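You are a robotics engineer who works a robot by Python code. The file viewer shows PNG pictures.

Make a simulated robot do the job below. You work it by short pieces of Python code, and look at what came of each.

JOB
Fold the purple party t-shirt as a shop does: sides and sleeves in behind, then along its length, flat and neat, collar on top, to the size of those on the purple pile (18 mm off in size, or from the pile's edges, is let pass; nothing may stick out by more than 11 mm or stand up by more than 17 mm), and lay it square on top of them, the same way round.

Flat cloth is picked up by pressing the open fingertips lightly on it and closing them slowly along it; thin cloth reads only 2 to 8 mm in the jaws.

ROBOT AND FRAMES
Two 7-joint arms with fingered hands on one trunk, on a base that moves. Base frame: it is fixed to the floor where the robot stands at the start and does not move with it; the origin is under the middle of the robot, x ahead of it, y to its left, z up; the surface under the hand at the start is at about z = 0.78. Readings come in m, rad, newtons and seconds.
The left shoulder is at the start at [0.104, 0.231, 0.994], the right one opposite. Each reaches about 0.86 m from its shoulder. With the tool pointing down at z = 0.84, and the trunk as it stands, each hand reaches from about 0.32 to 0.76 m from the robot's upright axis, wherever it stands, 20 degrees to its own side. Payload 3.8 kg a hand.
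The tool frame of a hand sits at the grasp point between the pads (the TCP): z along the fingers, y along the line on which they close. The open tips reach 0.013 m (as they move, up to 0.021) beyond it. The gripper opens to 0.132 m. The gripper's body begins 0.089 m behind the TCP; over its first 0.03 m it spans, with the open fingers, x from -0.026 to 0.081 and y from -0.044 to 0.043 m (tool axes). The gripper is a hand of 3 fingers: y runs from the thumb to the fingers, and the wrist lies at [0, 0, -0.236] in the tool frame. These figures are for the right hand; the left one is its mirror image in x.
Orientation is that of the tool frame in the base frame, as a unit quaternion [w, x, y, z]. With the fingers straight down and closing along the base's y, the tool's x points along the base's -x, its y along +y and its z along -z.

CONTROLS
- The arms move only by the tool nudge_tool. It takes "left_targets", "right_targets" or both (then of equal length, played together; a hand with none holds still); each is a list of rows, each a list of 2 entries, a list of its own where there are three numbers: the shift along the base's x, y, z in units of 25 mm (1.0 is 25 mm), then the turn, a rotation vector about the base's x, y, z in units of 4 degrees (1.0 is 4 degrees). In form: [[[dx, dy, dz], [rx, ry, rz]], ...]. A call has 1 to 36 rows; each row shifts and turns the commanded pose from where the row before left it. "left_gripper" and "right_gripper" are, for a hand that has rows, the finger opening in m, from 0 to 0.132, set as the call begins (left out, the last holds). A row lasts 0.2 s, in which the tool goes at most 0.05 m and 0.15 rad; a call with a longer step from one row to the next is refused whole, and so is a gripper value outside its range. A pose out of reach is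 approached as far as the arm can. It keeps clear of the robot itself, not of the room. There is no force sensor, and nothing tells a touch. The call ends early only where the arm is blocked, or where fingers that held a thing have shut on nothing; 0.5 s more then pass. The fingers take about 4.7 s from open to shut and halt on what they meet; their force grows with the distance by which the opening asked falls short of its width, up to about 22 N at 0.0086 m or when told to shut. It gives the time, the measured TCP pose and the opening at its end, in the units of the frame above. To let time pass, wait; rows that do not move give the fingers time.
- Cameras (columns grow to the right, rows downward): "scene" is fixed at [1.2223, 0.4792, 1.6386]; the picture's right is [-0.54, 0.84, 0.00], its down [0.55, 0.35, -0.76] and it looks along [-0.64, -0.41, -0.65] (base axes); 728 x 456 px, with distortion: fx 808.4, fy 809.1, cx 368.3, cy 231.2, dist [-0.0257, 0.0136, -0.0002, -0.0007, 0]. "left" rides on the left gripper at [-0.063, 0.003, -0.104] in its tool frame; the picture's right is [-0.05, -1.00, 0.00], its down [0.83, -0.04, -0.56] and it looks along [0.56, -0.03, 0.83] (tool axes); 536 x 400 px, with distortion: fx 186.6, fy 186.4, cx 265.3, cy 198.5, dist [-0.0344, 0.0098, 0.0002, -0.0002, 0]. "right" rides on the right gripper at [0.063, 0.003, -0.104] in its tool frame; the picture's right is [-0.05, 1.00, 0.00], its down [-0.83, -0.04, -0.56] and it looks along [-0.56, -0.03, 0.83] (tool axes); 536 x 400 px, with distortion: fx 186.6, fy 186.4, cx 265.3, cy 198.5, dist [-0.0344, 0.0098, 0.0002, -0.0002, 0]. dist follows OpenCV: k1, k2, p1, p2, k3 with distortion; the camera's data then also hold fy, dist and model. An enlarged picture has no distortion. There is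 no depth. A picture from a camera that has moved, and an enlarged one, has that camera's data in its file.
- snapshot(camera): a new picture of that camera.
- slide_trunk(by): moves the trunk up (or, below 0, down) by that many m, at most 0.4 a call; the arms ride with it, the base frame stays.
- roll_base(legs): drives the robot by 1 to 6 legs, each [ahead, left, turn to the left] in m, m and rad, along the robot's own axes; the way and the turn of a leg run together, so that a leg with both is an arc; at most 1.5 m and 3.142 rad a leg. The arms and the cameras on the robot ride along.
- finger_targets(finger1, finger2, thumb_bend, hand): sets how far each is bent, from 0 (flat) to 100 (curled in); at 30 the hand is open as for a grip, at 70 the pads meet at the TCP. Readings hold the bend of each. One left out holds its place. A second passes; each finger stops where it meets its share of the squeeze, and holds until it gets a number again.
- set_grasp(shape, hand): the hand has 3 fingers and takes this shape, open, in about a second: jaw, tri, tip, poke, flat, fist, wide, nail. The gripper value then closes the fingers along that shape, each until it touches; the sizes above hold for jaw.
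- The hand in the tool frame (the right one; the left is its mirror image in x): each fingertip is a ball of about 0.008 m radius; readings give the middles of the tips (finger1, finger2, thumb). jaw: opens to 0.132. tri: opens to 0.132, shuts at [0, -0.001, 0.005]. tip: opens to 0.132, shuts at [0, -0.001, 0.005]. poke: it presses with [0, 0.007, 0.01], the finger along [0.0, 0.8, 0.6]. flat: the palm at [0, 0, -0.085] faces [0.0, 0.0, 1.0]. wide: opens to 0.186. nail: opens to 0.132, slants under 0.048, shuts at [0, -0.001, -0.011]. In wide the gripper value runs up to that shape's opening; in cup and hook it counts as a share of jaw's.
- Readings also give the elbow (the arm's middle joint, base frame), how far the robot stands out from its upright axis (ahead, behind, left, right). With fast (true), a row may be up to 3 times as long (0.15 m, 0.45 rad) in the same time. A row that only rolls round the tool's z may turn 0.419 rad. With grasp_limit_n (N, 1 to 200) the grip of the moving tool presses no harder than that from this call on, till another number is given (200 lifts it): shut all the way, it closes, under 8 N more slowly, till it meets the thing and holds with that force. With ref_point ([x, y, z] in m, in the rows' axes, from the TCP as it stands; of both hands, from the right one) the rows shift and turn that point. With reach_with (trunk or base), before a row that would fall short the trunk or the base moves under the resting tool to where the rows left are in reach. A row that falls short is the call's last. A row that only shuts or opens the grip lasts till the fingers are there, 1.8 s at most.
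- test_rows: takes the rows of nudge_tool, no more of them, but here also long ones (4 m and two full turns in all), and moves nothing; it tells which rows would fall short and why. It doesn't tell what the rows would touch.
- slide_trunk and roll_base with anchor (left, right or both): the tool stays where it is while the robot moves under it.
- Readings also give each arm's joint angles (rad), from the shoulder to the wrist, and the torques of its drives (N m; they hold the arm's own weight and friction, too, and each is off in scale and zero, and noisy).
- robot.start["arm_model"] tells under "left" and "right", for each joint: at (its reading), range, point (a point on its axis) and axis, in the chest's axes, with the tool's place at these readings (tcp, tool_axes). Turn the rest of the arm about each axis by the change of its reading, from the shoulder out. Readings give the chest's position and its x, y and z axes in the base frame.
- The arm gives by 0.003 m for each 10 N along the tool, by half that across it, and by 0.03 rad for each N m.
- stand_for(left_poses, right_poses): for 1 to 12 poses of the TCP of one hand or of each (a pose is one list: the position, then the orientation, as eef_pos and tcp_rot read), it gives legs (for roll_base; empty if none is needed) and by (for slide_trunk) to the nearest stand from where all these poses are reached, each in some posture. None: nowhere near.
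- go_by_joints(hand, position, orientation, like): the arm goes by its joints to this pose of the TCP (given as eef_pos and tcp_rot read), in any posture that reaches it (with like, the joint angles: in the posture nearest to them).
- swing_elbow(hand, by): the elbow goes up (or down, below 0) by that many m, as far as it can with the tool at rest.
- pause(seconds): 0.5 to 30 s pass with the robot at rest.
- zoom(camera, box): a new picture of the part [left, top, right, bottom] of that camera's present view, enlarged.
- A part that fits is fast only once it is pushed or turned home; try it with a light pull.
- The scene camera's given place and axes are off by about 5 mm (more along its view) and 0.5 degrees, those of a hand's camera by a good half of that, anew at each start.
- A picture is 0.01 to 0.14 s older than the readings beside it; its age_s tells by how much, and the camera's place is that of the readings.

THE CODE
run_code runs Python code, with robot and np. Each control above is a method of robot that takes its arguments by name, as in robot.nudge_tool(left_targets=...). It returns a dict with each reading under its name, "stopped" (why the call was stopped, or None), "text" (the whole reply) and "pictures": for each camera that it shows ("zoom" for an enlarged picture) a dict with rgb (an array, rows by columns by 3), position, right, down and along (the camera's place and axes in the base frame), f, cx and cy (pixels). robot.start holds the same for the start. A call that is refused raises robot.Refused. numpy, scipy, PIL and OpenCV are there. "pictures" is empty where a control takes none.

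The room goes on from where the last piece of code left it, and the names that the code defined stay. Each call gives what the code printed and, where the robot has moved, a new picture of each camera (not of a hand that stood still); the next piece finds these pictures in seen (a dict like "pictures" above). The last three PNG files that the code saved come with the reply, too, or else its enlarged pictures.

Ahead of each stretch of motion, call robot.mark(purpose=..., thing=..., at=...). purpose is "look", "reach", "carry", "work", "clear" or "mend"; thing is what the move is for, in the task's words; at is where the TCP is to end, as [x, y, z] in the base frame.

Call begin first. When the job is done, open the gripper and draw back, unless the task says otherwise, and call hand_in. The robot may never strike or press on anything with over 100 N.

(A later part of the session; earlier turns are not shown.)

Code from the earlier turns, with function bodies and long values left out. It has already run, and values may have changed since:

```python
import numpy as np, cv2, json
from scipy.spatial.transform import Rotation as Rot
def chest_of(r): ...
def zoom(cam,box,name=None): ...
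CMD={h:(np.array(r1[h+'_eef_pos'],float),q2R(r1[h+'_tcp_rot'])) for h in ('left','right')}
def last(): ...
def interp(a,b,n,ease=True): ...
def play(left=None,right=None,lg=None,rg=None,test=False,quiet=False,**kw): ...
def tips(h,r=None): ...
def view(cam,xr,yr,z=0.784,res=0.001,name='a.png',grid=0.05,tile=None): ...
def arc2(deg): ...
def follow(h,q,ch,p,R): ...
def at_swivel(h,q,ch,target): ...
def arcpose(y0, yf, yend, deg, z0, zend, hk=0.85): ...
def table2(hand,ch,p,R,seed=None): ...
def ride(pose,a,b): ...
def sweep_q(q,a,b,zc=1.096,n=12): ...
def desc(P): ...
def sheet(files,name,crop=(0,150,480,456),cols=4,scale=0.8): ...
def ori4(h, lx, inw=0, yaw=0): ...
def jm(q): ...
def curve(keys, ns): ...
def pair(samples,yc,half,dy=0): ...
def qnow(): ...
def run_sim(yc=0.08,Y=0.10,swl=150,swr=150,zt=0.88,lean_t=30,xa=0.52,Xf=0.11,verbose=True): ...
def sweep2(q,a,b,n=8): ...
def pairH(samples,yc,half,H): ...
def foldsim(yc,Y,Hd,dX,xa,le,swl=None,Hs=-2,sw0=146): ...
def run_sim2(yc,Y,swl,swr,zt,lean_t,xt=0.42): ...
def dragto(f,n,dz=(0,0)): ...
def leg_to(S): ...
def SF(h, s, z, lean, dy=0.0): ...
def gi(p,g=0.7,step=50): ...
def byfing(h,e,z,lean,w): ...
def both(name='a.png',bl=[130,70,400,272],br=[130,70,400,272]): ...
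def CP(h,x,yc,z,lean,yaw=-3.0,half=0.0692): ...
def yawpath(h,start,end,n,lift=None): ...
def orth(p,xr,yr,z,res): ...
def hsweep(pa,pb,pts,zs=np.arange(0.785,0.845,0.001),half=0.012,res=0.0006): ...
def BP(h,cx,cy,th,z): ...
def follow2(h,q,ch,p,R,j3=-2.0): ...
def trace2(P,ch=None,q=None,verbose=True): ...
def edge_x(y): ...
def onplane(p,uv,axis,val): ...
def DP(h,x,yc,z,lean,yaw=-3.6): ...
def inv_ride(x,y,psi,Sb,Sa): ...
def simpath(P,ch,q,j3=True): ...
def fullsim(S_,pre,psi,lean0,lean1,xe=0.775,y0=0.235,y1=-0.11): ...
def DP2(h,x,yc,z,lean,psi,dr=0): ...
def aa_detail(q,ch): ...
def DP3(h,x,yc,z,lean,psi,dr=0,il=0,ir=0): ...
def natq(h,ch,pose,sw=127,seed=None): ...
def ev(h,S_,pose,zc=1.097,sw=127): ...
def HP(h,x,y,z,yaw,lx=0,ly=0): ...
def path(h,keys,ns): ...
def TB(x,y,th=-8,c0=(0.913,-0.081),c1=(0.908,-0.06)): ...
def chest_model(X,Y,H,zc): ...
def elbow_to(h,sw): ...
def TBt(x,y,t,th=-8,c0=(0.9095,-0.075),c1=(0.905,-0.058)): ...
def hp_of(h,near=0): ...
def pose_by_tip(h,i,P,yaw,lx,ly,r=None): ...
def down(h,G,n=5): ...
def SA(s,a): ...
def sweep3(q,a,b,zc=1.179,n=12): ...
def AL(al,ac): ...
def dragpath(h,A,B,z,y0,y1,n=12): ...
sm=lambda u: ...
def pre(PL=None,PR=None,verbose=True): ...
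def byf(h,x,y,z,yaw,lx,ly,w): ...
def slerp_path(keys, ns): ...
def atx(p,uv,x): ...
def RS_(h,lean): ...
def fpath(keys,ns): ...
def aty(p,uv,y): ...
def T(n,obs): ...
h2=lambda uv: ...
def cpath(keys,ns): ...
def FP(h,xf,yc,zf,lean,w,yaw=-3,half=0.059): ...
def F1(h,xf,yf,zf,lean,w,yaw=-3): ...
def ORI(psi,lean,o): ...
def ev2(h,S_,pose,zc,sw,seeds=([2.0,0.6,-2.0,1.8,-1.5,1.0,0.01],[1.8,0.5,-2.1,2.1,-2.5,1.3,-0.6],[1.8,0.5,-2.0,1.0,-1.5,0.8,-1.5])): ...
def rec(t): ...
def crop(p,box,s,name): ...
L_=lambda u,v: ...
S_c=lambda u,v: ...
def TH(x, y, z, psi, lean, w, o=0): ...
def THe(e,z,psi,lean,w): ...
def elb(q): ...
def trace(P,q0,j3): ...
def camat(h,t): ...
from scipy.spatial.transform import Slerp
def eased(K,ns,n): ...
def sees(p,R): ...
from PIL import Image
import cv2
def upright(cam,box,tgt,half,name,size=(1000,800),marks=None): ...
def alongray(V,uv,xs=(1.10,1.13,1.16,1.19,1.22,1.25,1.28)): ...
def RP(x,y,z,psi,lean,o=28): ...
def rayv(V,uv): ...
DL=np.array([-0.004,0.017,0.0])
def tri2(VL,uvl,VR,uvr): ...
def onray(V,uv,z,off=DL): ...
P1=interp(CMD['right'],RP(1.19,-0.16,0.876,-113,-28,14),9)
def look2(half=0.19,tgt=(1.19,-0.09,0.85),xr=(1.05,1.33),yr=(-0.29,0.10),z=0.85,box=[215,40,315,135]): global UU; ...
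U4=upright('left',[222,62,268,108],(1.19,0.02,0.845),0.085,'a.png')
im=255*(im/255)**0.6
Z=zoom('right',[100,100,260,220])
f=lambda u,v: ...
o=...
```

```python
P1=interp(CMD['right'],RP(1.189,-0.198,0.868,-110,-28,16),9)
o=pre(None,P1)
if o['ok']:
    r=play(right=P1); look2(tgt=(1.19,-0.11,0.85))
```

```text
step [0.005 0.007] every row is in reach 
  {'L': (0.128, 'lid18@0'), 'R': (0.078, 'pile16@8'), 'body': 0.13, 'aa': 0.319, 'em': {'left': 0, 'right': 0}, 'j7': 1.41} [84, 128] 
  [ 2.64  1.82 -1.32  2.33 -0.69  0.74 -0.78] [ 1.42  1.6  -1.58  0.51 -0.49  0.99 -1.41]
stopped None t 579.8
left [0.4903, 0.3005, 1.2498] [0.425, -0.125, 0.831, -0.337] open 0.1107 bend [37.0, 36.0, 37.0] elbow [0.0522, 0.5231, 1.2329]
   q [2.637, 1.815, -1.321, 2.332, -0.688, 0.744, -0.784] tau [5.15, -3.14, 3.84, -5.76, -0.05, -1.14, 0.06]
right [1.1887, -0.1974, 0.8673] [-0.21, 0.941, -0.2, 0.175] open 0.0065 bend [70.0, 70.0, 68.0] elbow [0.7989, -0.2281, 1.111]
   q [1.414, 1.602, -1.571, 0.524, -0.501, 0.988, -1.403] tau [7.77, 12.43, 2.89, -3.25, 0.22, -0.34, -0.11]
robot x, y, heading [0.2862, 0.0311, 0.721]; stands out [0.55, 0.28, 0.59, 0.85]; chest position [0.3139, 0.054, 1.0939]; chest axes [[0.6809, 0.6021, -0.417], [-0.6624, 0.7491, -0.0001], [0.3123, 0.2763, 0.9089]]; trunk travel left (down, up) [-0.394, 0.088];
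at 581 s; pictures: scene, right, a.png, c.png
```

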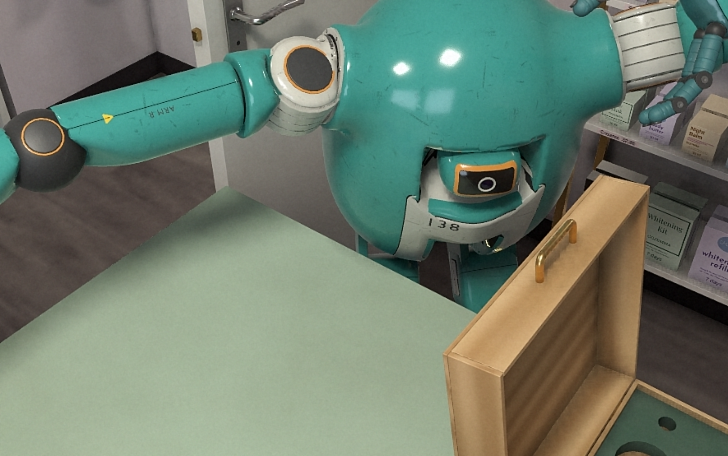

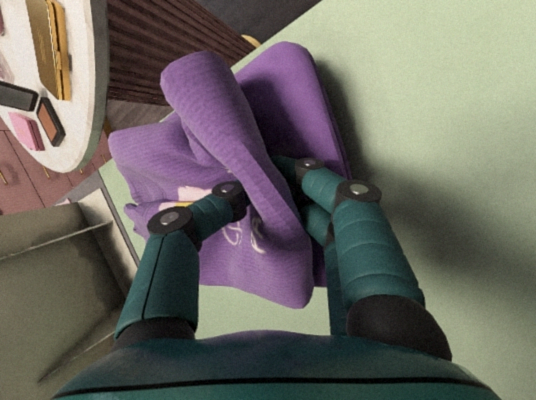

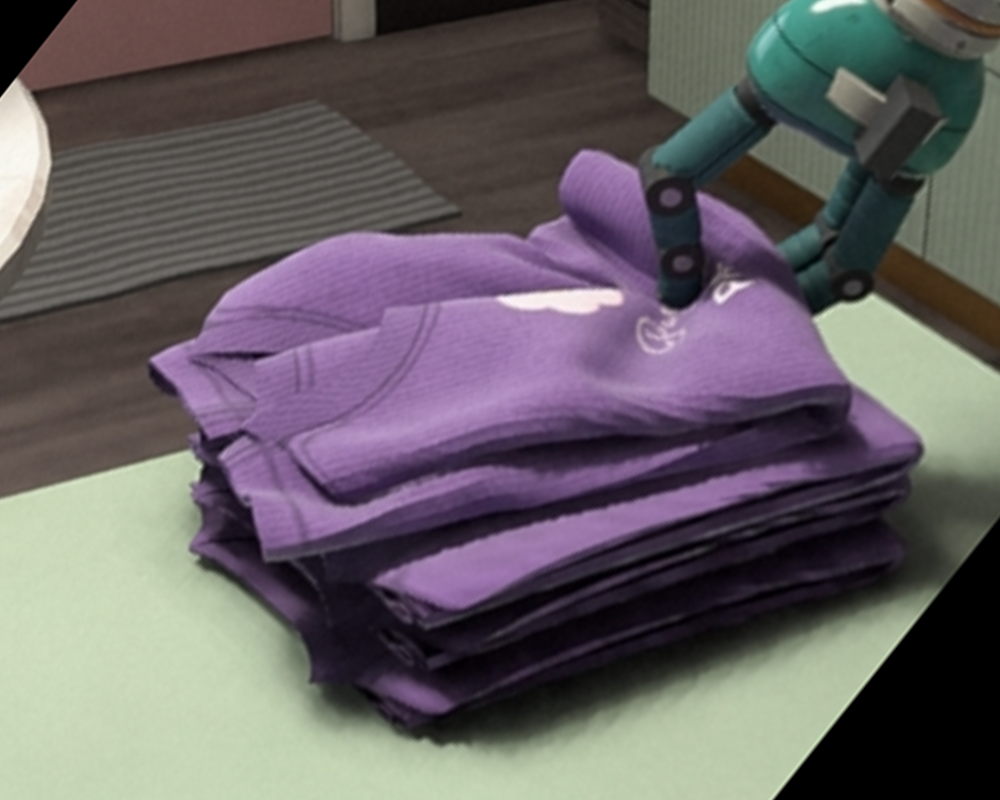

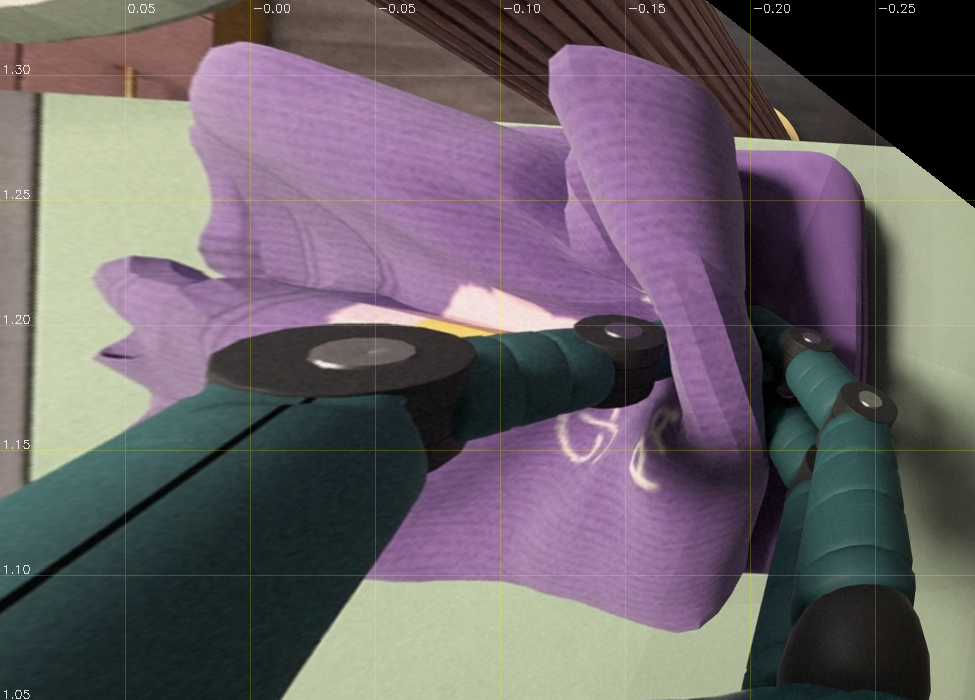

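```python
ch=chest_of(last())
print(tips('right').round(4), last()['right_fingertips'])
def thumb_t(g): return np.array([0,-(g/2+0.009),0.005])
def fing_t(g,s): return np.array([0.012*s,g/2+0.008,0.005])
R0=CMD['right'][1]; T0=CMD['right'][0]+R0.apply(thumb_t(0.0065))
R1=ORI(-103,-14,22); S=Slerp([0,1],Rot.concatenate([R0,R1]))
P1=[]
N=13
for i in range(1,N+1):
    t=0.2*i; g=min(0.075,0.0065+0.028*max(0,t-0.0)); u=i/N; u2=np.clip((i-2)/(N-2),0,1); u2=u2*u2*(3-2*u2)
    R=S([u2])[0]; Tt=T0+np.array([0.001,0.006,0.014])*u
    p=Tt-R.apply(thumb_t(g)); P1.append((p,R)); print(i,round(g,3),p.round(3),(p+R.apply(fing_t(g,1))).round(3),(p+R.apply(fing_t(g,-1))).round(3))
o=pre(None,P1)
```

```text
[[ 1.1975 -0.209   0.8625]
 [ 1.1774 -0.1972  0.8574]
 [ 1.1921 -0.1899  0.8699]] [[0.0116, 0.0092, 0.004], [-0.0122, 0.0079, 0.0038], [0.0002, -0.0085, 0.0017]]
1 0.012 [ 1.188 -0.2    0.868] [ 1.196 -0.215  0.86 ] [ 1.176 -0.204  0.854]
2 0.018 [ 1.187 -0.202  0.868] [ 1.195 -0.219  0.858] [ 1.174 -0.209  0.852]
3 0.023 [ 1.187 -0.204  0.867] [ 1.193 -0.224  0.857] [ 1.173 -0.213  0.851]
4 0.029 [ 1.186 -0.206  0.868] [ 1.192 -0.228  0.856] [ 1.171 -0.218  0.85 ]
5 0.035 [ 1.186 -0.208  0.868] [ 1.191 -0.233  0.856] [ 1.17  -0.223  0.85 ]
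6 0.04 [ 1.185 -0.21   0.869] [ 1.19  -0.238  0.856] [ 1.169 -0.228  0.849]
7 0.046 [ 1.185 -0.212  0.869] [ 1.189 -0.243  0.857] [ 1.168 -0.234  0.85 ]
8 0.051 [ 1.184 -0.215  0.871] [ 1.188 -0.249  0.858] [ 1.167 -0.24   0.851]
9 0.057 [ 1.184 -0.217  0.872] [ 1.188 -0.254  0.86 ] [ 1.167 -0.246  0.852]
10 0.062 [ 1.184 -0.22   0.873] [ 1.188 -0.259  0.862] [ 1.166 -0.252  0.853]
11 0.068 [ 1.184 -0.222  0.875] [ 1.187 -0.265  0.863] [ 1.166 -0.257  0.855]
12 0.074 [ 1.184 -0.225  0.876] [ 1.186 -0.27   0.864] [ 1.165 -0.263  0.856]
13 0.075 [ 1.184 -0.225  0.877] [ 1.186 -0.271  0.866] [ 1.165 -0.264  0.857]
step [0.003 0.038] every row is in reach 
  {'L': (0.128, 'lid18@0'), 'R': (0.078, 'pile16@0'), 'body': 0.13, 'aa': 0.319, 'em': {'left': 0, 'right': 0}, 'j7': 1.42} [84, 126] 
  [ 2.64  1.82 -1.32  2.33 -0.69  0.74 -0.78] [ 1.56  1.68 -1.67  0.69 -0.82  0.92 -1.34]
at 584 s; pictures: scene
```

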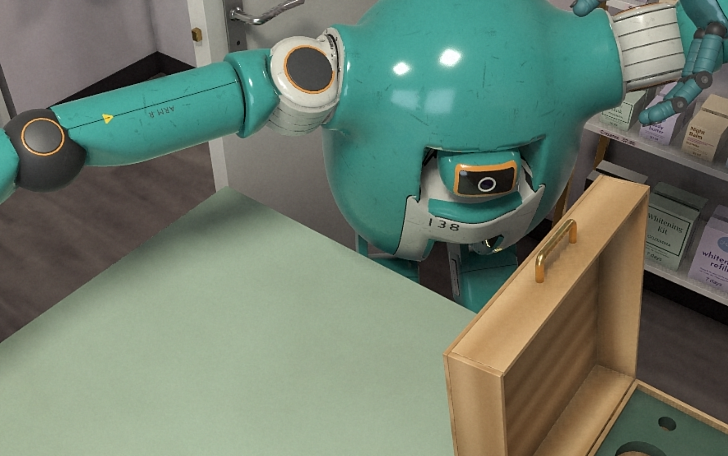

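```python
robot.mark(purpose='clear',thing='purple party t-shirt',at=P1[-1][0].round(3).tolist())
r=play(right=P1,rg=0.075); look2(tgt=(1.19,-0.11,0.85))
```

```text
stopped None t 587.0
left [0.4904, 0.3005, 1.2498] [0.425, -0.125, 0.831, -0.337] open 0.1107 bend [37.0, 36.0, 37.0] elbow [0.0522, 0.5231, 1.2329]
   q [2.637, 1.815, -1.321, 2.332, -0.688, 0.744, -0.784] tau [5.11, -2.92, 4.0, -5.71, -0.05, -1.16, 0.02]
right [1.1836, -0.2248, 0.8765] [-0.099, 0.965, -0.135, 0.201] open 0.0764 bend [47.0, 47.0, 47.0] elbow [0.791, -0.24, 1.1361]
   q [1.543, 1.681, -1.651, 0.691, -0.824, 0.929, -1.339] tau [8.31, 10.47, 3.56, -2.61, 0.1, -0.32, 0.05]
robot x, y, heading [0.2862, 0.0311, 0.721]; stands out [0.55, 0.28, 0.59, 0.84]; chest position [0.314, 0.054, 1.0939]; chest axes [[0.6809, 0.6021, -0.417], [-0.6624, 0.7491, 0.0], [0.3124, 0.2762, 0.9089]]; trunk travel left (down, up) [-0.394, 0.088];
at 587 s; pictures: scene, right, a.png, c.png
```

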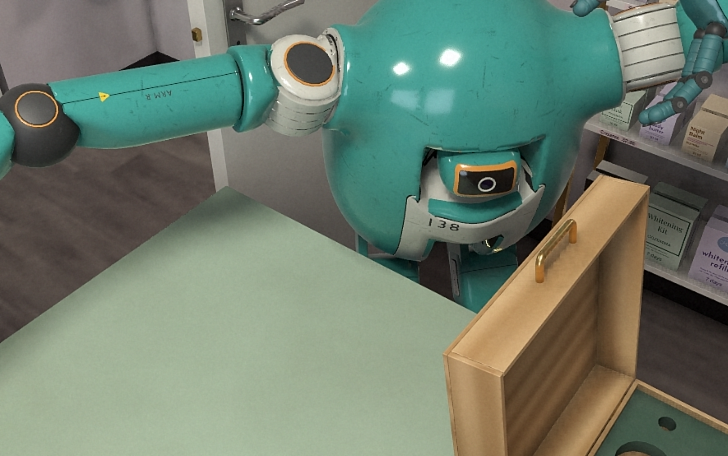

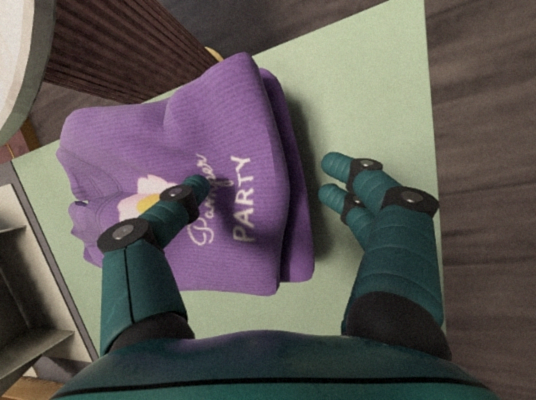

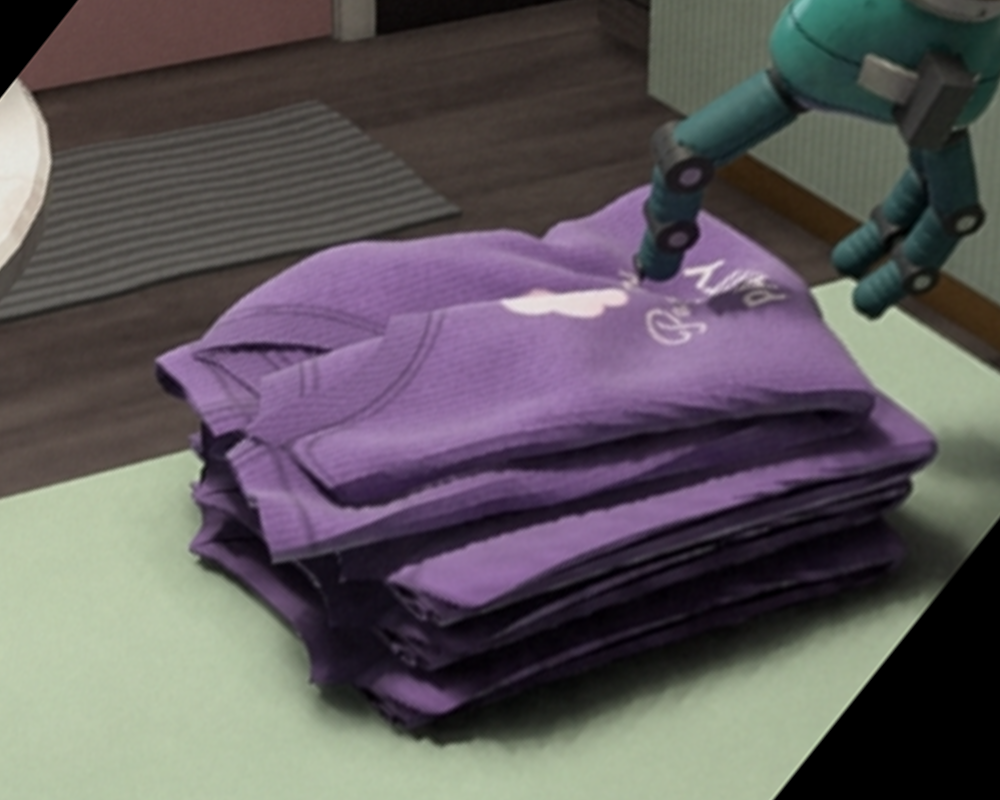

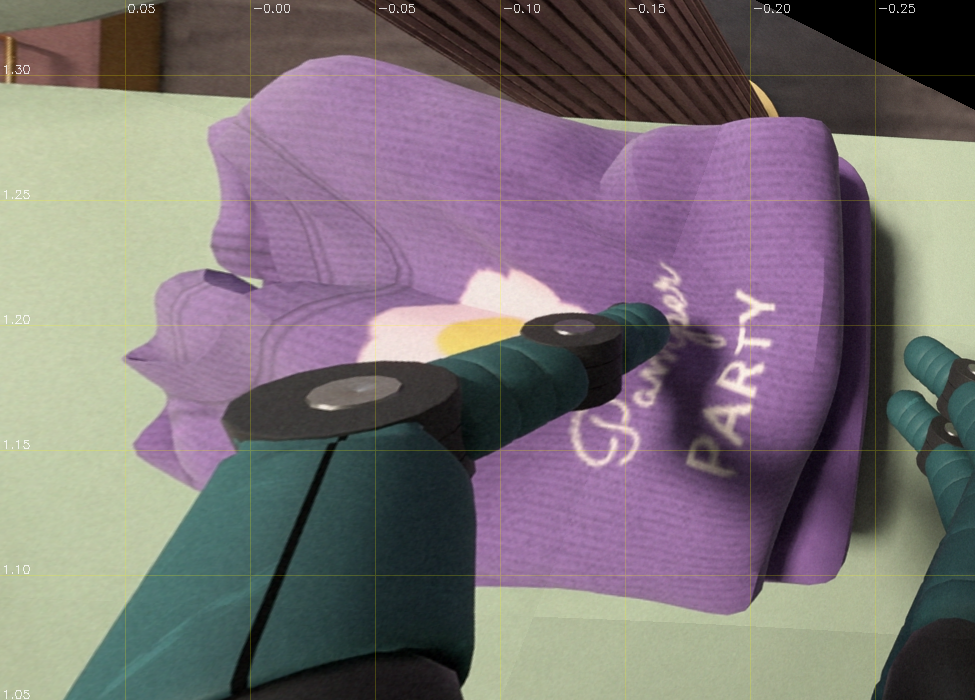

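```python
ch=chest_of(last())
K=[CMD['right'],RP(1.178,-0.215,0.92,-99,-10,24),RP(1.13,-0.115,0.975,-90,0,28)]
P1=eased(K,[4,7],11)
o=pre(None,P1)
if o['ok']:
    robot.mark(purpose='reach',thing='purple party t-shirt, pleat at its near shoulder',at=[1.13,-0.115,0.975])
    r=play(right=P1,rg=0.132); look2(tgt=(1.19,-0.11,0.85),z=0.85)
```

```text
step [0.027 0.054] every row is in reach 
  {'L': (0.128, 'lid18@0'), 'R': (0.095, 'pile16@0'), 'body': 0.13, 'aa': 0.317, 'em': {'left': 0, 'right': 0}, 'j7': 1.33} [84, 104] 
  [ 2.64  1.82 -1.32  2.33 -0.69  0.74 -0.78] [ 1.94  1.85 -1.58  1.35 -1.59  1.15 -0.87]
stopped None t 589.7
left [0.49, 0.3002, 1.25] [0.425, -0.125, 0.831, -0.337] open 0.1107 bend [37.0, 36.0, 37.0] elbow [0.0519, 0.5221, 1.2328]
   q [2.637, 1.815, -1.321, 2.332, -0.688, 0.745, -0.784] tau [5.19, -2.75, 3.98, -5.66, -0.07, -1.15, 0.03]
right [1.1293, -0.1149, 0.9743] [0.0, 0.97, -0.002, 0.243] open 0.1308 bend [30.0, 30.0, 30.0] elbow [0.7618, -0.269, 1.1831]
   q [1.869, 1.852, -1.508, 1.353, -1.602, 1.155, -0.859] tau [8.62, 5.03, 6.1, -1.63, -0.19, -0.24, -0.14]
robot x, y, heading [0.2862, 0.0311, 0.721]; stands out [0.6, 0.28, 0.59, 0.75]; chest position [0.3139, 0.0539, 1.0939]; chest axes [[0.6809, 0.6021, -0.4169], [-0.6624, 0.7491, 0.0], [0.3123, 0.2762, 0.909]]; trunk travel left (down, up) [-0.394, 0.088];
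at 590 s; pictures: scene, right, a.png, c.png
```

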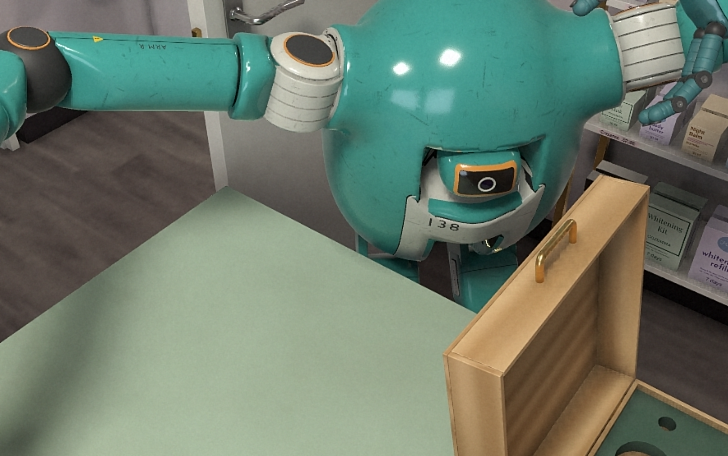

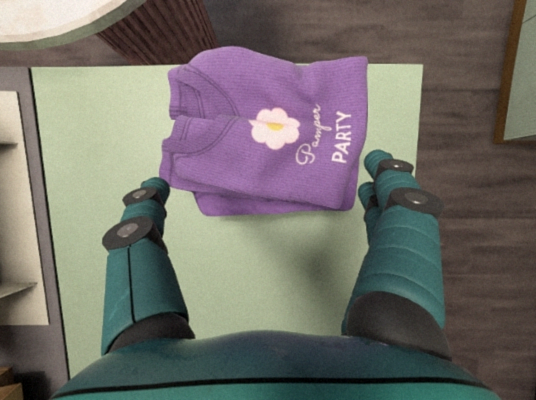

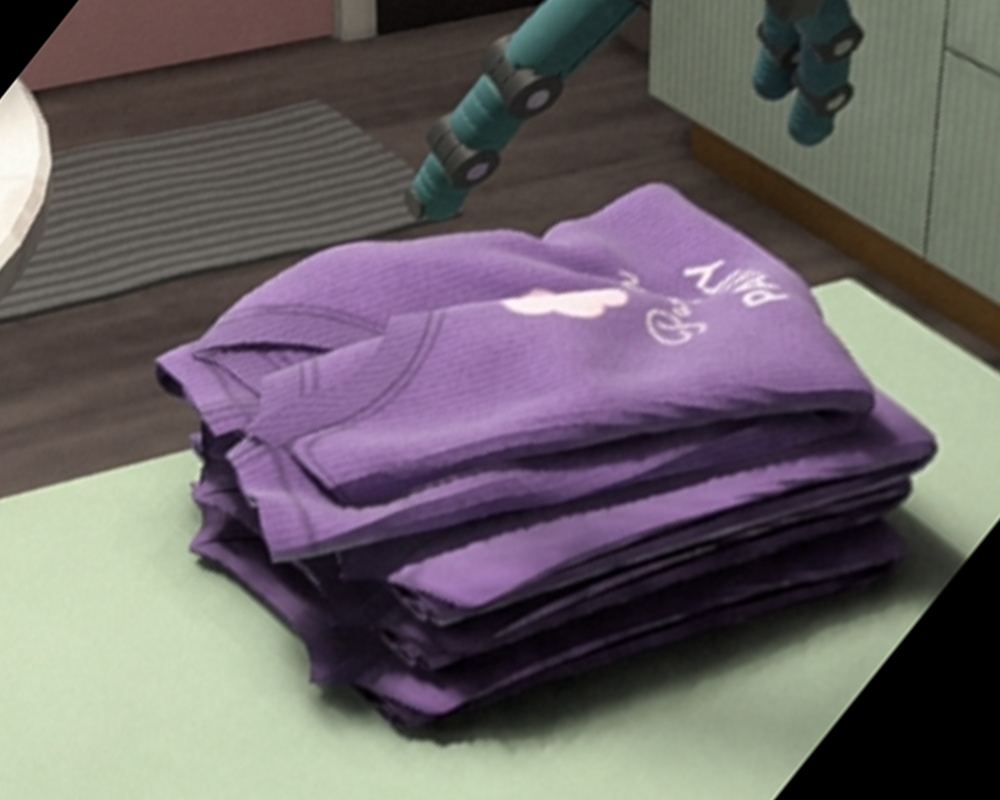

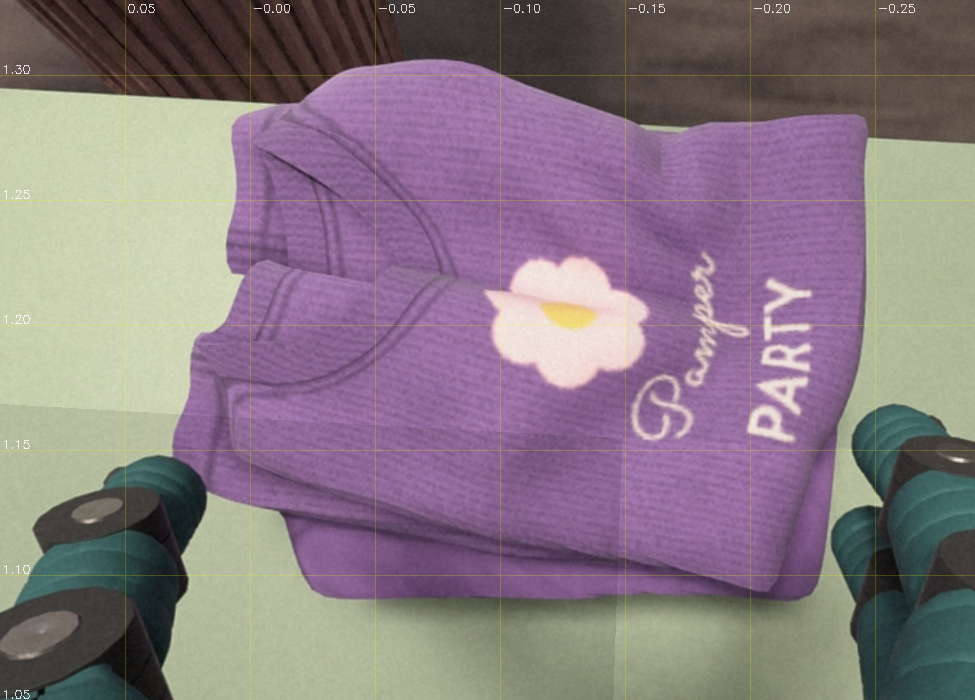

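```python
def bigzoom(cam,box,name,gamma=0.8,scale=2):
    Z=zoom(cam,box); im=Z['rgb']; H,W=im.shape[:2]
    im2=cv2.resize(im,(W*scale,H*scale),interpolation=cv2.INTER_CUBIC); im2=(255*(im2/255.)**gamma).astype('uint8')
    V=dict(Z); V['rgb']=im2; V['f']=Z['f']*scale; V['cx']=(Z['cx']+0.5)*scale-0.5; V['cy']=(Z['cy']+0.5)*scale-0.5
    if name: Image.fromarray(im2).save(name)
    return V
ZA=bigzoom('right',[145,35,385,225],'b.png')
ZB=bigzoom('right',[140,100,290,225],'c.png')
U4=upright('left',[225,60,280,112],(1.17,-0.02,0.85),0.10,'a.png')
im=np.array(Image.open('a.png')).astype(float); im=255*(im/255)**0.7; Image.fromarray(im.astype('uint8')).save('a.png')
```

```text
at 590 s; pictures: b.png, c.png, a.png
```

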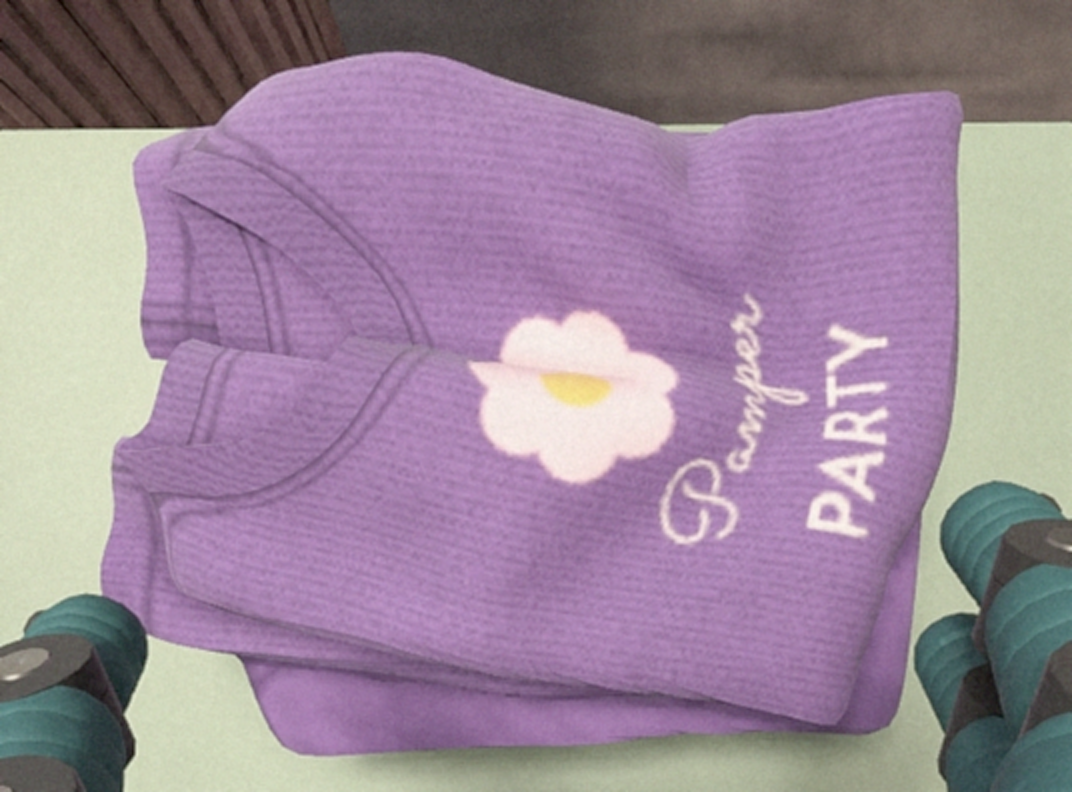

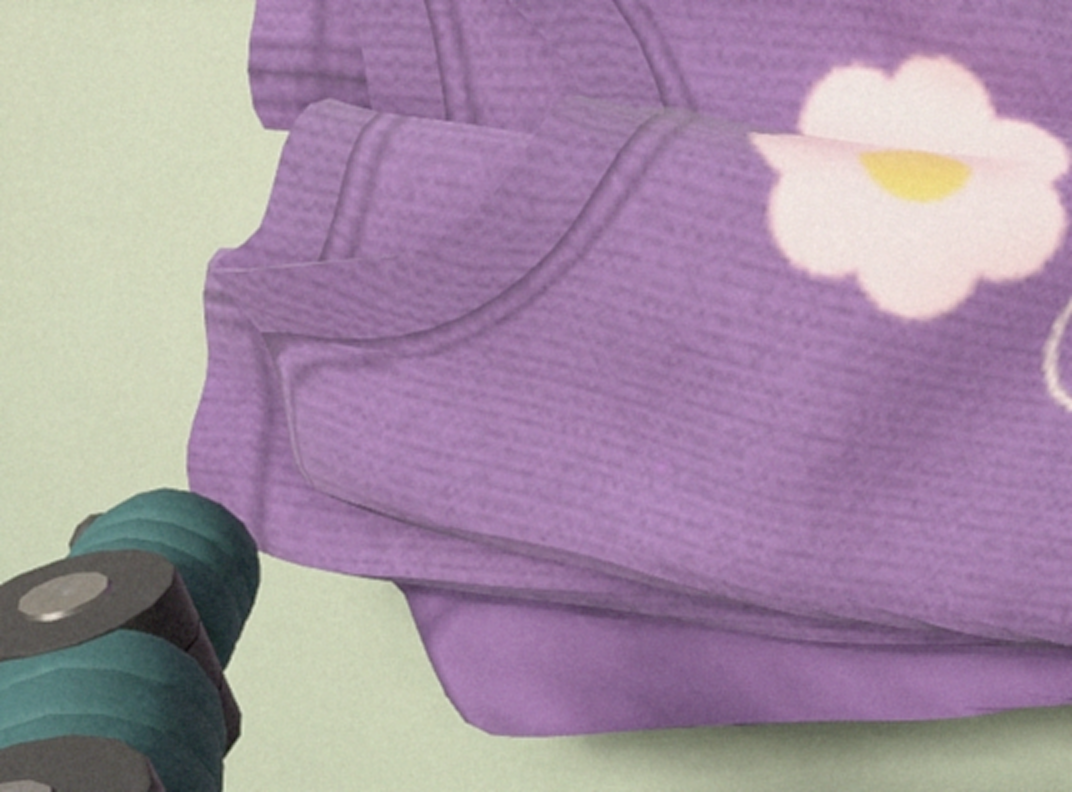

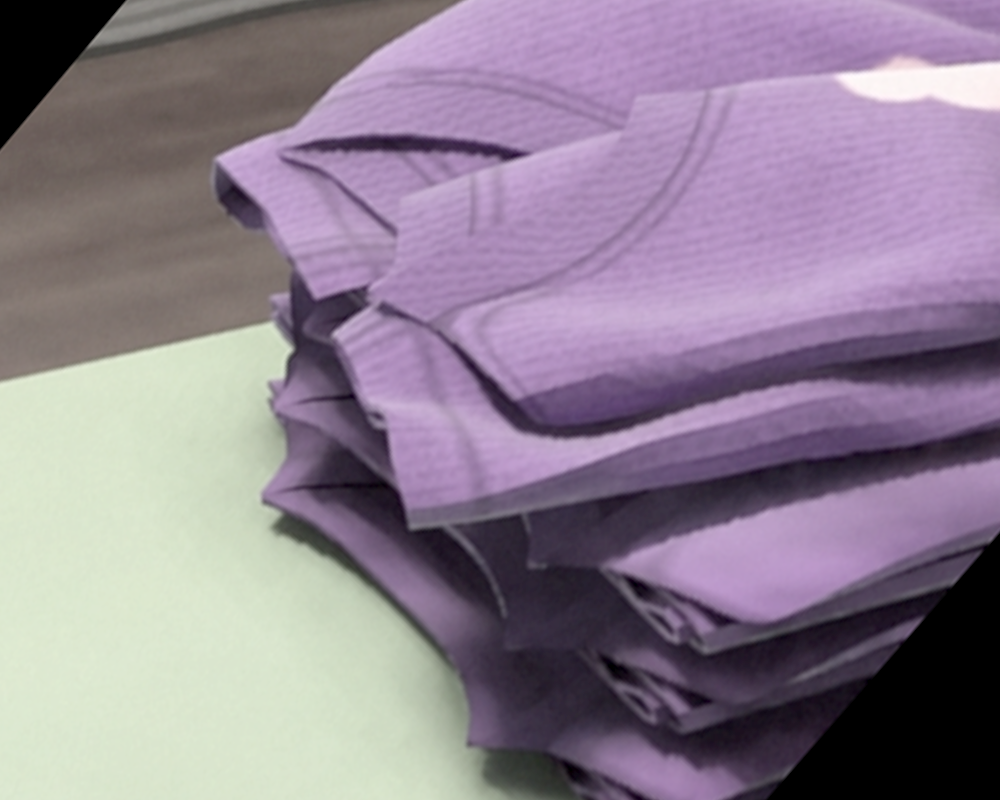

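```python
for n,a,V,b in [('near collar tip',(368,296),ZB,(210,272)),('near shoulder',(525,408),ZB,(308,478)),('hem stitch near edge',(487,500),ZB,(258,545)),
  ('hem crest',(335,335),ZB,(212,255)),('back collar crest',(402,200),ZB,(322,102)),('front collar crest',(636,97),ZB,(565,98)),('collar seam crest',(722,90),ZB,(668,113)),
  ('flower tip',(838,76),ZB,(750,135)),('far collar tip',(282,156),ZA,(165,186)),('far hem corner',(218,160),ZA,(138,158)),('hem valley',(315,298),ZA,(148,352)),
  ('pile shoulder',(765,620),ZB,(480,728)),('pile sh2',(610,570),ZB,(405,590))]:
    print(n,tri2(U4,a,V,b))
for n,a,b in [('near fold',(872,400),(838,718)),('far fold',(655,186),(955,97)),('far bulge',(345,243),(410,53)),('far notch',(545,238),(690,135)),('P',(665,345),(685,543)),('PARTY P',(752,303),(812,530)),('Y',(690,266),(835,330)),('pile fold corner',(934,445),(885,725))]:
    print(n,tri2(UU,a,ZA,b))
```

```text
near collar tip (array([1.189, 0.013, 0.866]), 0.0009)
near shoulder (array([1.148, 0.001, 0.858]), 0.0002)
hem stitch near edge (array([1.135, 0.017, 0.849]), 0.0002)
hem crest (array([1.195, 0.018, 0.856]), 0.0008)
back collar crest (array([ 1.221, -0.012,  0.867]), 0.0017)
front collar crest (array([ 1.213, -0.063,  0.882]), 0.0014)
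collar seam crest (array([ 1.209, -0.082,  0.881]), 0.001)
flower tip (array([ 1.2  , -0.1  ,  0.885]), 0.0032)
far collar tip (array([ 1.268, -0.006,  0.858]), 0.0002)
far hem corner (array([1.279, 0.004, 0.854]), 0.0006)
hem valley (array([1.224, 0.009, 0.849]), 0.0002)
pile shoulder (array([ 1.091, -0.021,  0.834]), 0.0013)
pile sh2 (array([ 1.124, -0.005,  0.832]), 0.0012)
near fold (array([ 1.098, -0.204,  0.858]), 0.0018)
far fold (array([ 1.269, -0.229,  0.875]), 0.0027)
far bulge (array([ 1.286, -0.085,  0.878]), 0.0004)
far notch (array([ 1.263, -0.163,  0.871]), 0.0025)
P (array([ 1.155, -0.153,  0.87 ]), 0.0045)
PARTY P (array([ 1.155, -0.19 ,  0.878]), 0.0014)
Y (array([ 1.211, -0.202,  0.868]), 0.0001)
pile fold corner (array([ 1.09 , -0.229,  0.834]), 0.001)
at 590 s; pictures: none, as the robot has not moved
```

```python
ch=chest_of(last())
for psi in (-100,-85,-70,-55):
  for ln in (40,55):
    for oo in (0,12,24):
        R=ORI(psi,ln,oo)
        K=[CMD['right'],(np.array((1.14,0.03,0.93)),interp(CMD['right'],(np.zeros(3),R),10,False)[7][1]),(np.array((1.152,0.02,0.85)),R)]
        P=eased(K,[10,5],18)
        q,i=simpath({'right':P},ch,qnow(),False)
        print(psi,ln,oo,'z',R.apply([0,0,1]).round(2),'y',R.apply([0,1,0]).round(2),'x',R.apply([1,0,0]).round(2),i['R'],round(i['em']['right'],3),q['right'].round(2))
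```

```text
-100 40 0 z [-0.11 -0.63 -0.77] y [-0.13 -0.75  0.64] x [ 0.98 -0.17  0.  ] (0.096, 'pile16@17') 0.111 [ 1.82  0.75 -1.61  0.03 -1.85  1.83 -1.07]
-100 40 12 z [ 0.1  -0.66 -0.75] y [-0.13 -0.75  0.64] x [ 0.99 -0.04  0.16] (0.078, 'pile16@17') 0.065 [ 1.79  0.71 -1.64  0.03 -1.88  1.66 -1.05]
-100 40 24 z [ 0.3  -0.65 -0.7 ] y [-0.13 -0.75  0.64] x [0.95 0.1  0.31] (0.072, 'pile16@17') 0.021 [ 1.78  0.82 -1.68  0.33 -1.94  1.54 -0.86]
-100 55 0 z [-0.14 -0.81 -0.57] y [-0.1  -0.56  0.82] x [ 0.98 -0.17  0.  ] (0.073, 'unit13@13') 0.136 [ 1.84  0.8  -1.89  0.33 -1.65  1.92 -0.9 ]
-100 55 12 z [ 0.07 -0.83 -0.56] y [-0.1  -0.56  0.82] x [ 0.99 -0.    0.12] (0.066, 'unit13@13') 0.09 [ 1.81  0.78 -1.87  0.33 -1.81  1.8  -0.91]
-100 55 24 z [ 0.27 -0.81 -0.52] y [-0.1  -0.56  0.82] x [0.96 0.17 0.23] (0.058, 'unit13@12') 0.051 [ 1.73  0.62 -1.73  0.03 -2.09  1.61 -1.04]
-85 40 0 z [ 0.06 -0.64 -0.77] y [ 0.07 -0.76  0.64] x [1.   0.09 0.  ] (0.081, 'pile16@17') 0.075 [ 1.81  0.93 -1.62  0.45 -1.85  1.75 -1.05]
-85 40 12 z [ 0.26 -0.61 -0.75] y [ 0.07 -0.76  0.64] x [0.96 0.22 0.16] (0.073, 'pile16@17') 0.03 [ 1.78  0.7  -1.65  0.03 -1.88  1.49 -1.23]
-85 40 24 z [ 0.46 -0.55 -0.7 ] y [ 0.07 -0.76  0.64] x [0.89 0.34 0.31] (0.07, 'pile16@17') 0 [ 1.8   1.04 -1.69  0.77 -2.01  1.44 -0.83]
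-85 55 0 z [ 0.07 -0.82 -0.57] y [ 0.05 -0.57  0.82] x [1.   0.09 0.  ] (0.068, 'unit13@13') 0.093 [ 1.77  0.65 -1.71  0.03 -2.02  1.76 -1.22]
-85 55 12 z [ 0.28 -0.78 -0.56] y [ 0.05 -0.57  0.82] x [0.96 0.25 0.12] (0.047, 'unit13@10') 0.047 [ 1.74  0.63 -1.72  0.03 -2.05  1.58 -1.19]
-85 55 24 z [ 0.47 -0.71 -0.52] y [ 0.05 -0.57  0.82] x [0.88 0.41 0.23] (0.065, 'unit13@14') 0 [ 1.75  0.81 -1.76  0.45 -2.11  1.5  -0.97]
-70 40 0 z [ 0.22 -0.6  -0.77] y [ 0.26 -0.72  0.64] x [ 0.94  0.34 -0.  ] (0.073, 'pile16@17') 0.032 [ 1.79  0.86 -1.66  0.33 -1.85  1.57 -1.29]
-70 40 12 z [ 0.41 -0.52 -0.75] y [ 0.26 -0.72  0.64] x [0.87 0.46 0.16] (0.072, 'pile16@17') 0 [ 1.8   1.03 -1.67  0.7  -1.93  1.42 -1.1 ]
-70 40 24 z [ 0.58 -0.41 -0.7 ] y [ 0.26 -0.72  0.64] x [0.77 0.56 0.31] (0.062, 'pile16@17') 0 [ 1.79  1.23 -1.69  1.12 -2.11  1.32 -0.86]
-70 55 0 z [ 0.28 -0.77 -0.57] y [ 0.2  -0.54  0.82] x [0.94 0.34 0.  ] (0.057, 'unit13@10') 0.043 [ 1.74  0.63 -1.73  0.03 -2.03  1.57 -1.34]
-70 55 12 z [ 0.47 -0.68 -0.56] y [ 0.2  -0.54  0.82] x [0.86 0.49 0.12] (0.069, 'pile16@17') 0 [ 1.77  0.86 -1.76  0.55 -2.09  1.49 -1.09]
-70 55 24 z [ 0.64 -0.56 -0.52] y [ 0.2  -0.54  0.82] x [0.74 0.63 0.23] (0.057, 'pile16@17') 0 [ 1.78  1.1  -1.77  1.04 -2.25  1.44 -0.84]
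-55 40 0 z [ 0.37 -0.53 -0.77] y [ 0.44 -0.63  0.64] x [0.82 0.57 0.  ] (0.074, 'pile16@17') 0 [ 1.8   0.97 -1.67  0.57 -1.89  1.43 -1.38]
-55 40 12 z [ 0.53 -0.4  -0.75] y [ 0.44 -0.63  0.64] x [0.72 0.67 0.16] (0.065, 'pile16@17') 0 [ 1.8   1.22 -1.68  1.06 -2.02  1.31 -1.12]
-55 40 24 z [ 0.67 -0.25 -0.7 ] y [ 0.44 -0.63  0.64] x [0.6  0.74 0.31] (0.053, 'pile16@17') 0 [ 1.77  1.38 -1.68  1.33 -2.2   1.15 -0.95]
-55 55 0 z [ 0.47 -0.67 -0.57] y [ 0.33 -0.47  0.82] x [0.82 0.57 0.  ] (0.069, 'pile16@17') 0 [ 1.78  0.88 -1.76  0.58 -2.07  1.49 -1.23]
-55 55 12 z [ 0.63 -0.54 -0.56] y [ 0.33 -0.47  0.82] x [0.7  0.7  0.12] (0.058, 'pile16@17') 0 [ 1.79  1.12 -1.77  1.06 -2.22  1.42 -1.  ]
-55 55 24 z [ 0.76 -0.38 -0.52] y [ 0.33 -0.47  0.82] x [0.56 0.8  0.23] (0.045, 'pile16@17') 0 [ 1.77  1.28 -1.76  1.33 -2.41  1.31 -0.86]
at 590 s; pictures: none, as the robot has not moved
```

```python
for n,uv in dict(tip1=(530,567),tip2=(505,645),tip3=(470,745),hemcorner=(410,527)).items():
    d=rayv(U4,uv); o=np.array(U4['position'])+DL
    print(n,[(o+d*(x-o[0])/d[0]).round(3).tolist() for x in (1.13,1.14,1.15)])
pre1=TH(1.122,0.05,0.829,-57,44,0.06,8)
K=[CMD['right'],(np.array((1.128,0.0,0.94)),interp(CMD['right'],pre1,10,False)[6][1]),(pre1[0]+[-0.003,0.008,0.03],pre1[1]),pre1]
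P1=eased(K,[9,5,3],17)
o=pre(None,P1); print(pre1[0])
print(trace(P1,qnow(),False))
for k in P1[::2]:
    g=0.06; print((k[0]+k[1].apply(fing_t(g,1))).round(3),(k[0]+k[1].apply(fing_t(g,-1))).round(3),(k[0]+k[1].apply(thumb_t(g))).round(3))
```

```text
tip1 [[1.13, 0.01, 0.834], [1.14, 0.005, 0.827], [1.15, -0.001, 0.82]]
tip2 [[1.13, 0.016, 0.818], [1.14, 0.01, 0.811], [1.15, 0.005, 0.803]]
tip3 [[1.13, 0.024, 0.797], [1.14, 0.018, 0.789], [1.15, 0.013, 0.782]]
hemcorner [[1.13, 0.037, 0.851], [1.14, 0.031, 0.844], [1.15, 0.026, 0.837]]
step [0.021 0.111] every row is in reach 
  {'L': (0.128, 'lid18@0'), 'R': (0.08, 'pile16@16'), 'body': 0.13, 'aa': 0.317, 'em': {'left': 0, 'right': 0}, 'j7': 1.11} [84, 114] 
  [ 2.64  1.82 -1.32  2.33 -0.69  0.74 -0.78] [ 1.83  1.14 -1.69  1.01 -2.03  1.45 -1.09]
[1.13531393 0.02847621 0.85894103]
min 0.080 at 16 elbow [ 0.827 -0.066  1.112] j6min 1.17 em 0.000 end [ 1.83  1.14 -1.69  1.01 -2.03  1.45 -1.09]
[ 1.143 -0.151  0.977] [ 1.122 -0.151  0.965] [ 1.132 -0.074  0.97 ]
[ 1.144 -0.132  0.978] [ 1.122 -0.134  0.967] [ 1.13  -0.056  0.966]
[ 1.146 -0.1    0.977] [ 1.124 -0.104  0.967] [ 1.126 -0.027  0.956]
[ 1.148 -0.061  0.97 ] [ 1.127 -0.069  0.962] [1.123 0.005 0.937]
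[ 1.152 -0.023  0.958] [ 1.131 -0.035  0.952] [1.119 0.031 0.913]
[1.156 0.009 0.931] [ 1.137 -0.005  0.927] [1.119 0.054 0.879]
[1.16  0.018 0.905] [1.141 0.003 0.903] [1.12  0.057 0.85 ]
[1.161 0.014 0.889] [ 1.143 -0.001  0.886] [1.122 0.053 0.834]
[1.162 0.01  0.883] [ 1.143 -0.004  0.881] [1.122 0.049 0.828]
at 590 s; pictures: scene
```

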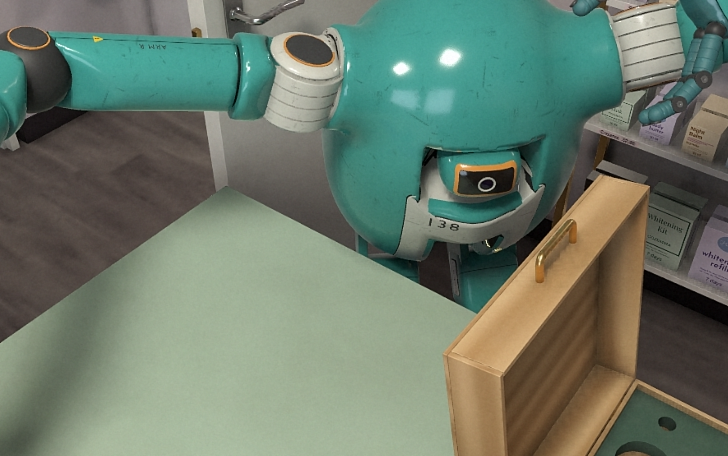

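```python
robot.mark(purpose='reach',thing='purple party t-shirt, near corner at the collar end',at=[1.155,0.003,0.857])
r=play(right=P1,rg=0.06)
U4=upright('left',[205,45,290,120],(1.15,0.02,0.86),0.14,'a.png')
ZB=bigzoom('right',[150,100,390,280],'b.png')
print(tips('right').round(4))
```

```text
stopped None t 593.4
left [0.4901, 0.3003, 1.2499] [0.425, -0.125, 0.831, -0.337] open 0.1107 bend [37.0, 36.0, 37.0] elbow [0.0519, 0.5221, 1.2328]
   q [2.637, 1.815, -1.321, 2.332, -0.688, 0.745, -0.784] tau [5.13, -2.94, 4.01, -5.68, -0.05, -1.15, 0.04]
right [1.1346, 0.0289, 0.8581] [0.339, 0.88, 0.287, 0.168] open 0.0596 bend [52.0, 52.0, 52.0] elbow [0.8268, -0.067, 1.109]
   q [1.81, 1.143, -1.653, 1.009, -2.051, 1.463, -1.091] tau [16.47, 7.82, 4.63, -1.16, -0.64, 0.21, 0.0]
robot x, y, heading [0.2862, 0.0311, 0.721]; stands out [0.71, 0.28, 0.59, 0.61]; chest position [0.3139, 0.0539, 1.0939]; chest axes [[0.6809, 0.6021, -0.4169], [-0.6624, 0.7491, 0.0], [0.3123, 0.2762, 0.9089]]; trunk travel left (down, up) [-0.394, 0.088]; 
[[ 1.1605  0.0109  0.8813]
 [ 1.142  -0.0028  0.8788]
 [ 1.1213  0.0509  0.8288]]
at 593 s; pictures: scene, right, a.png, b.png
```

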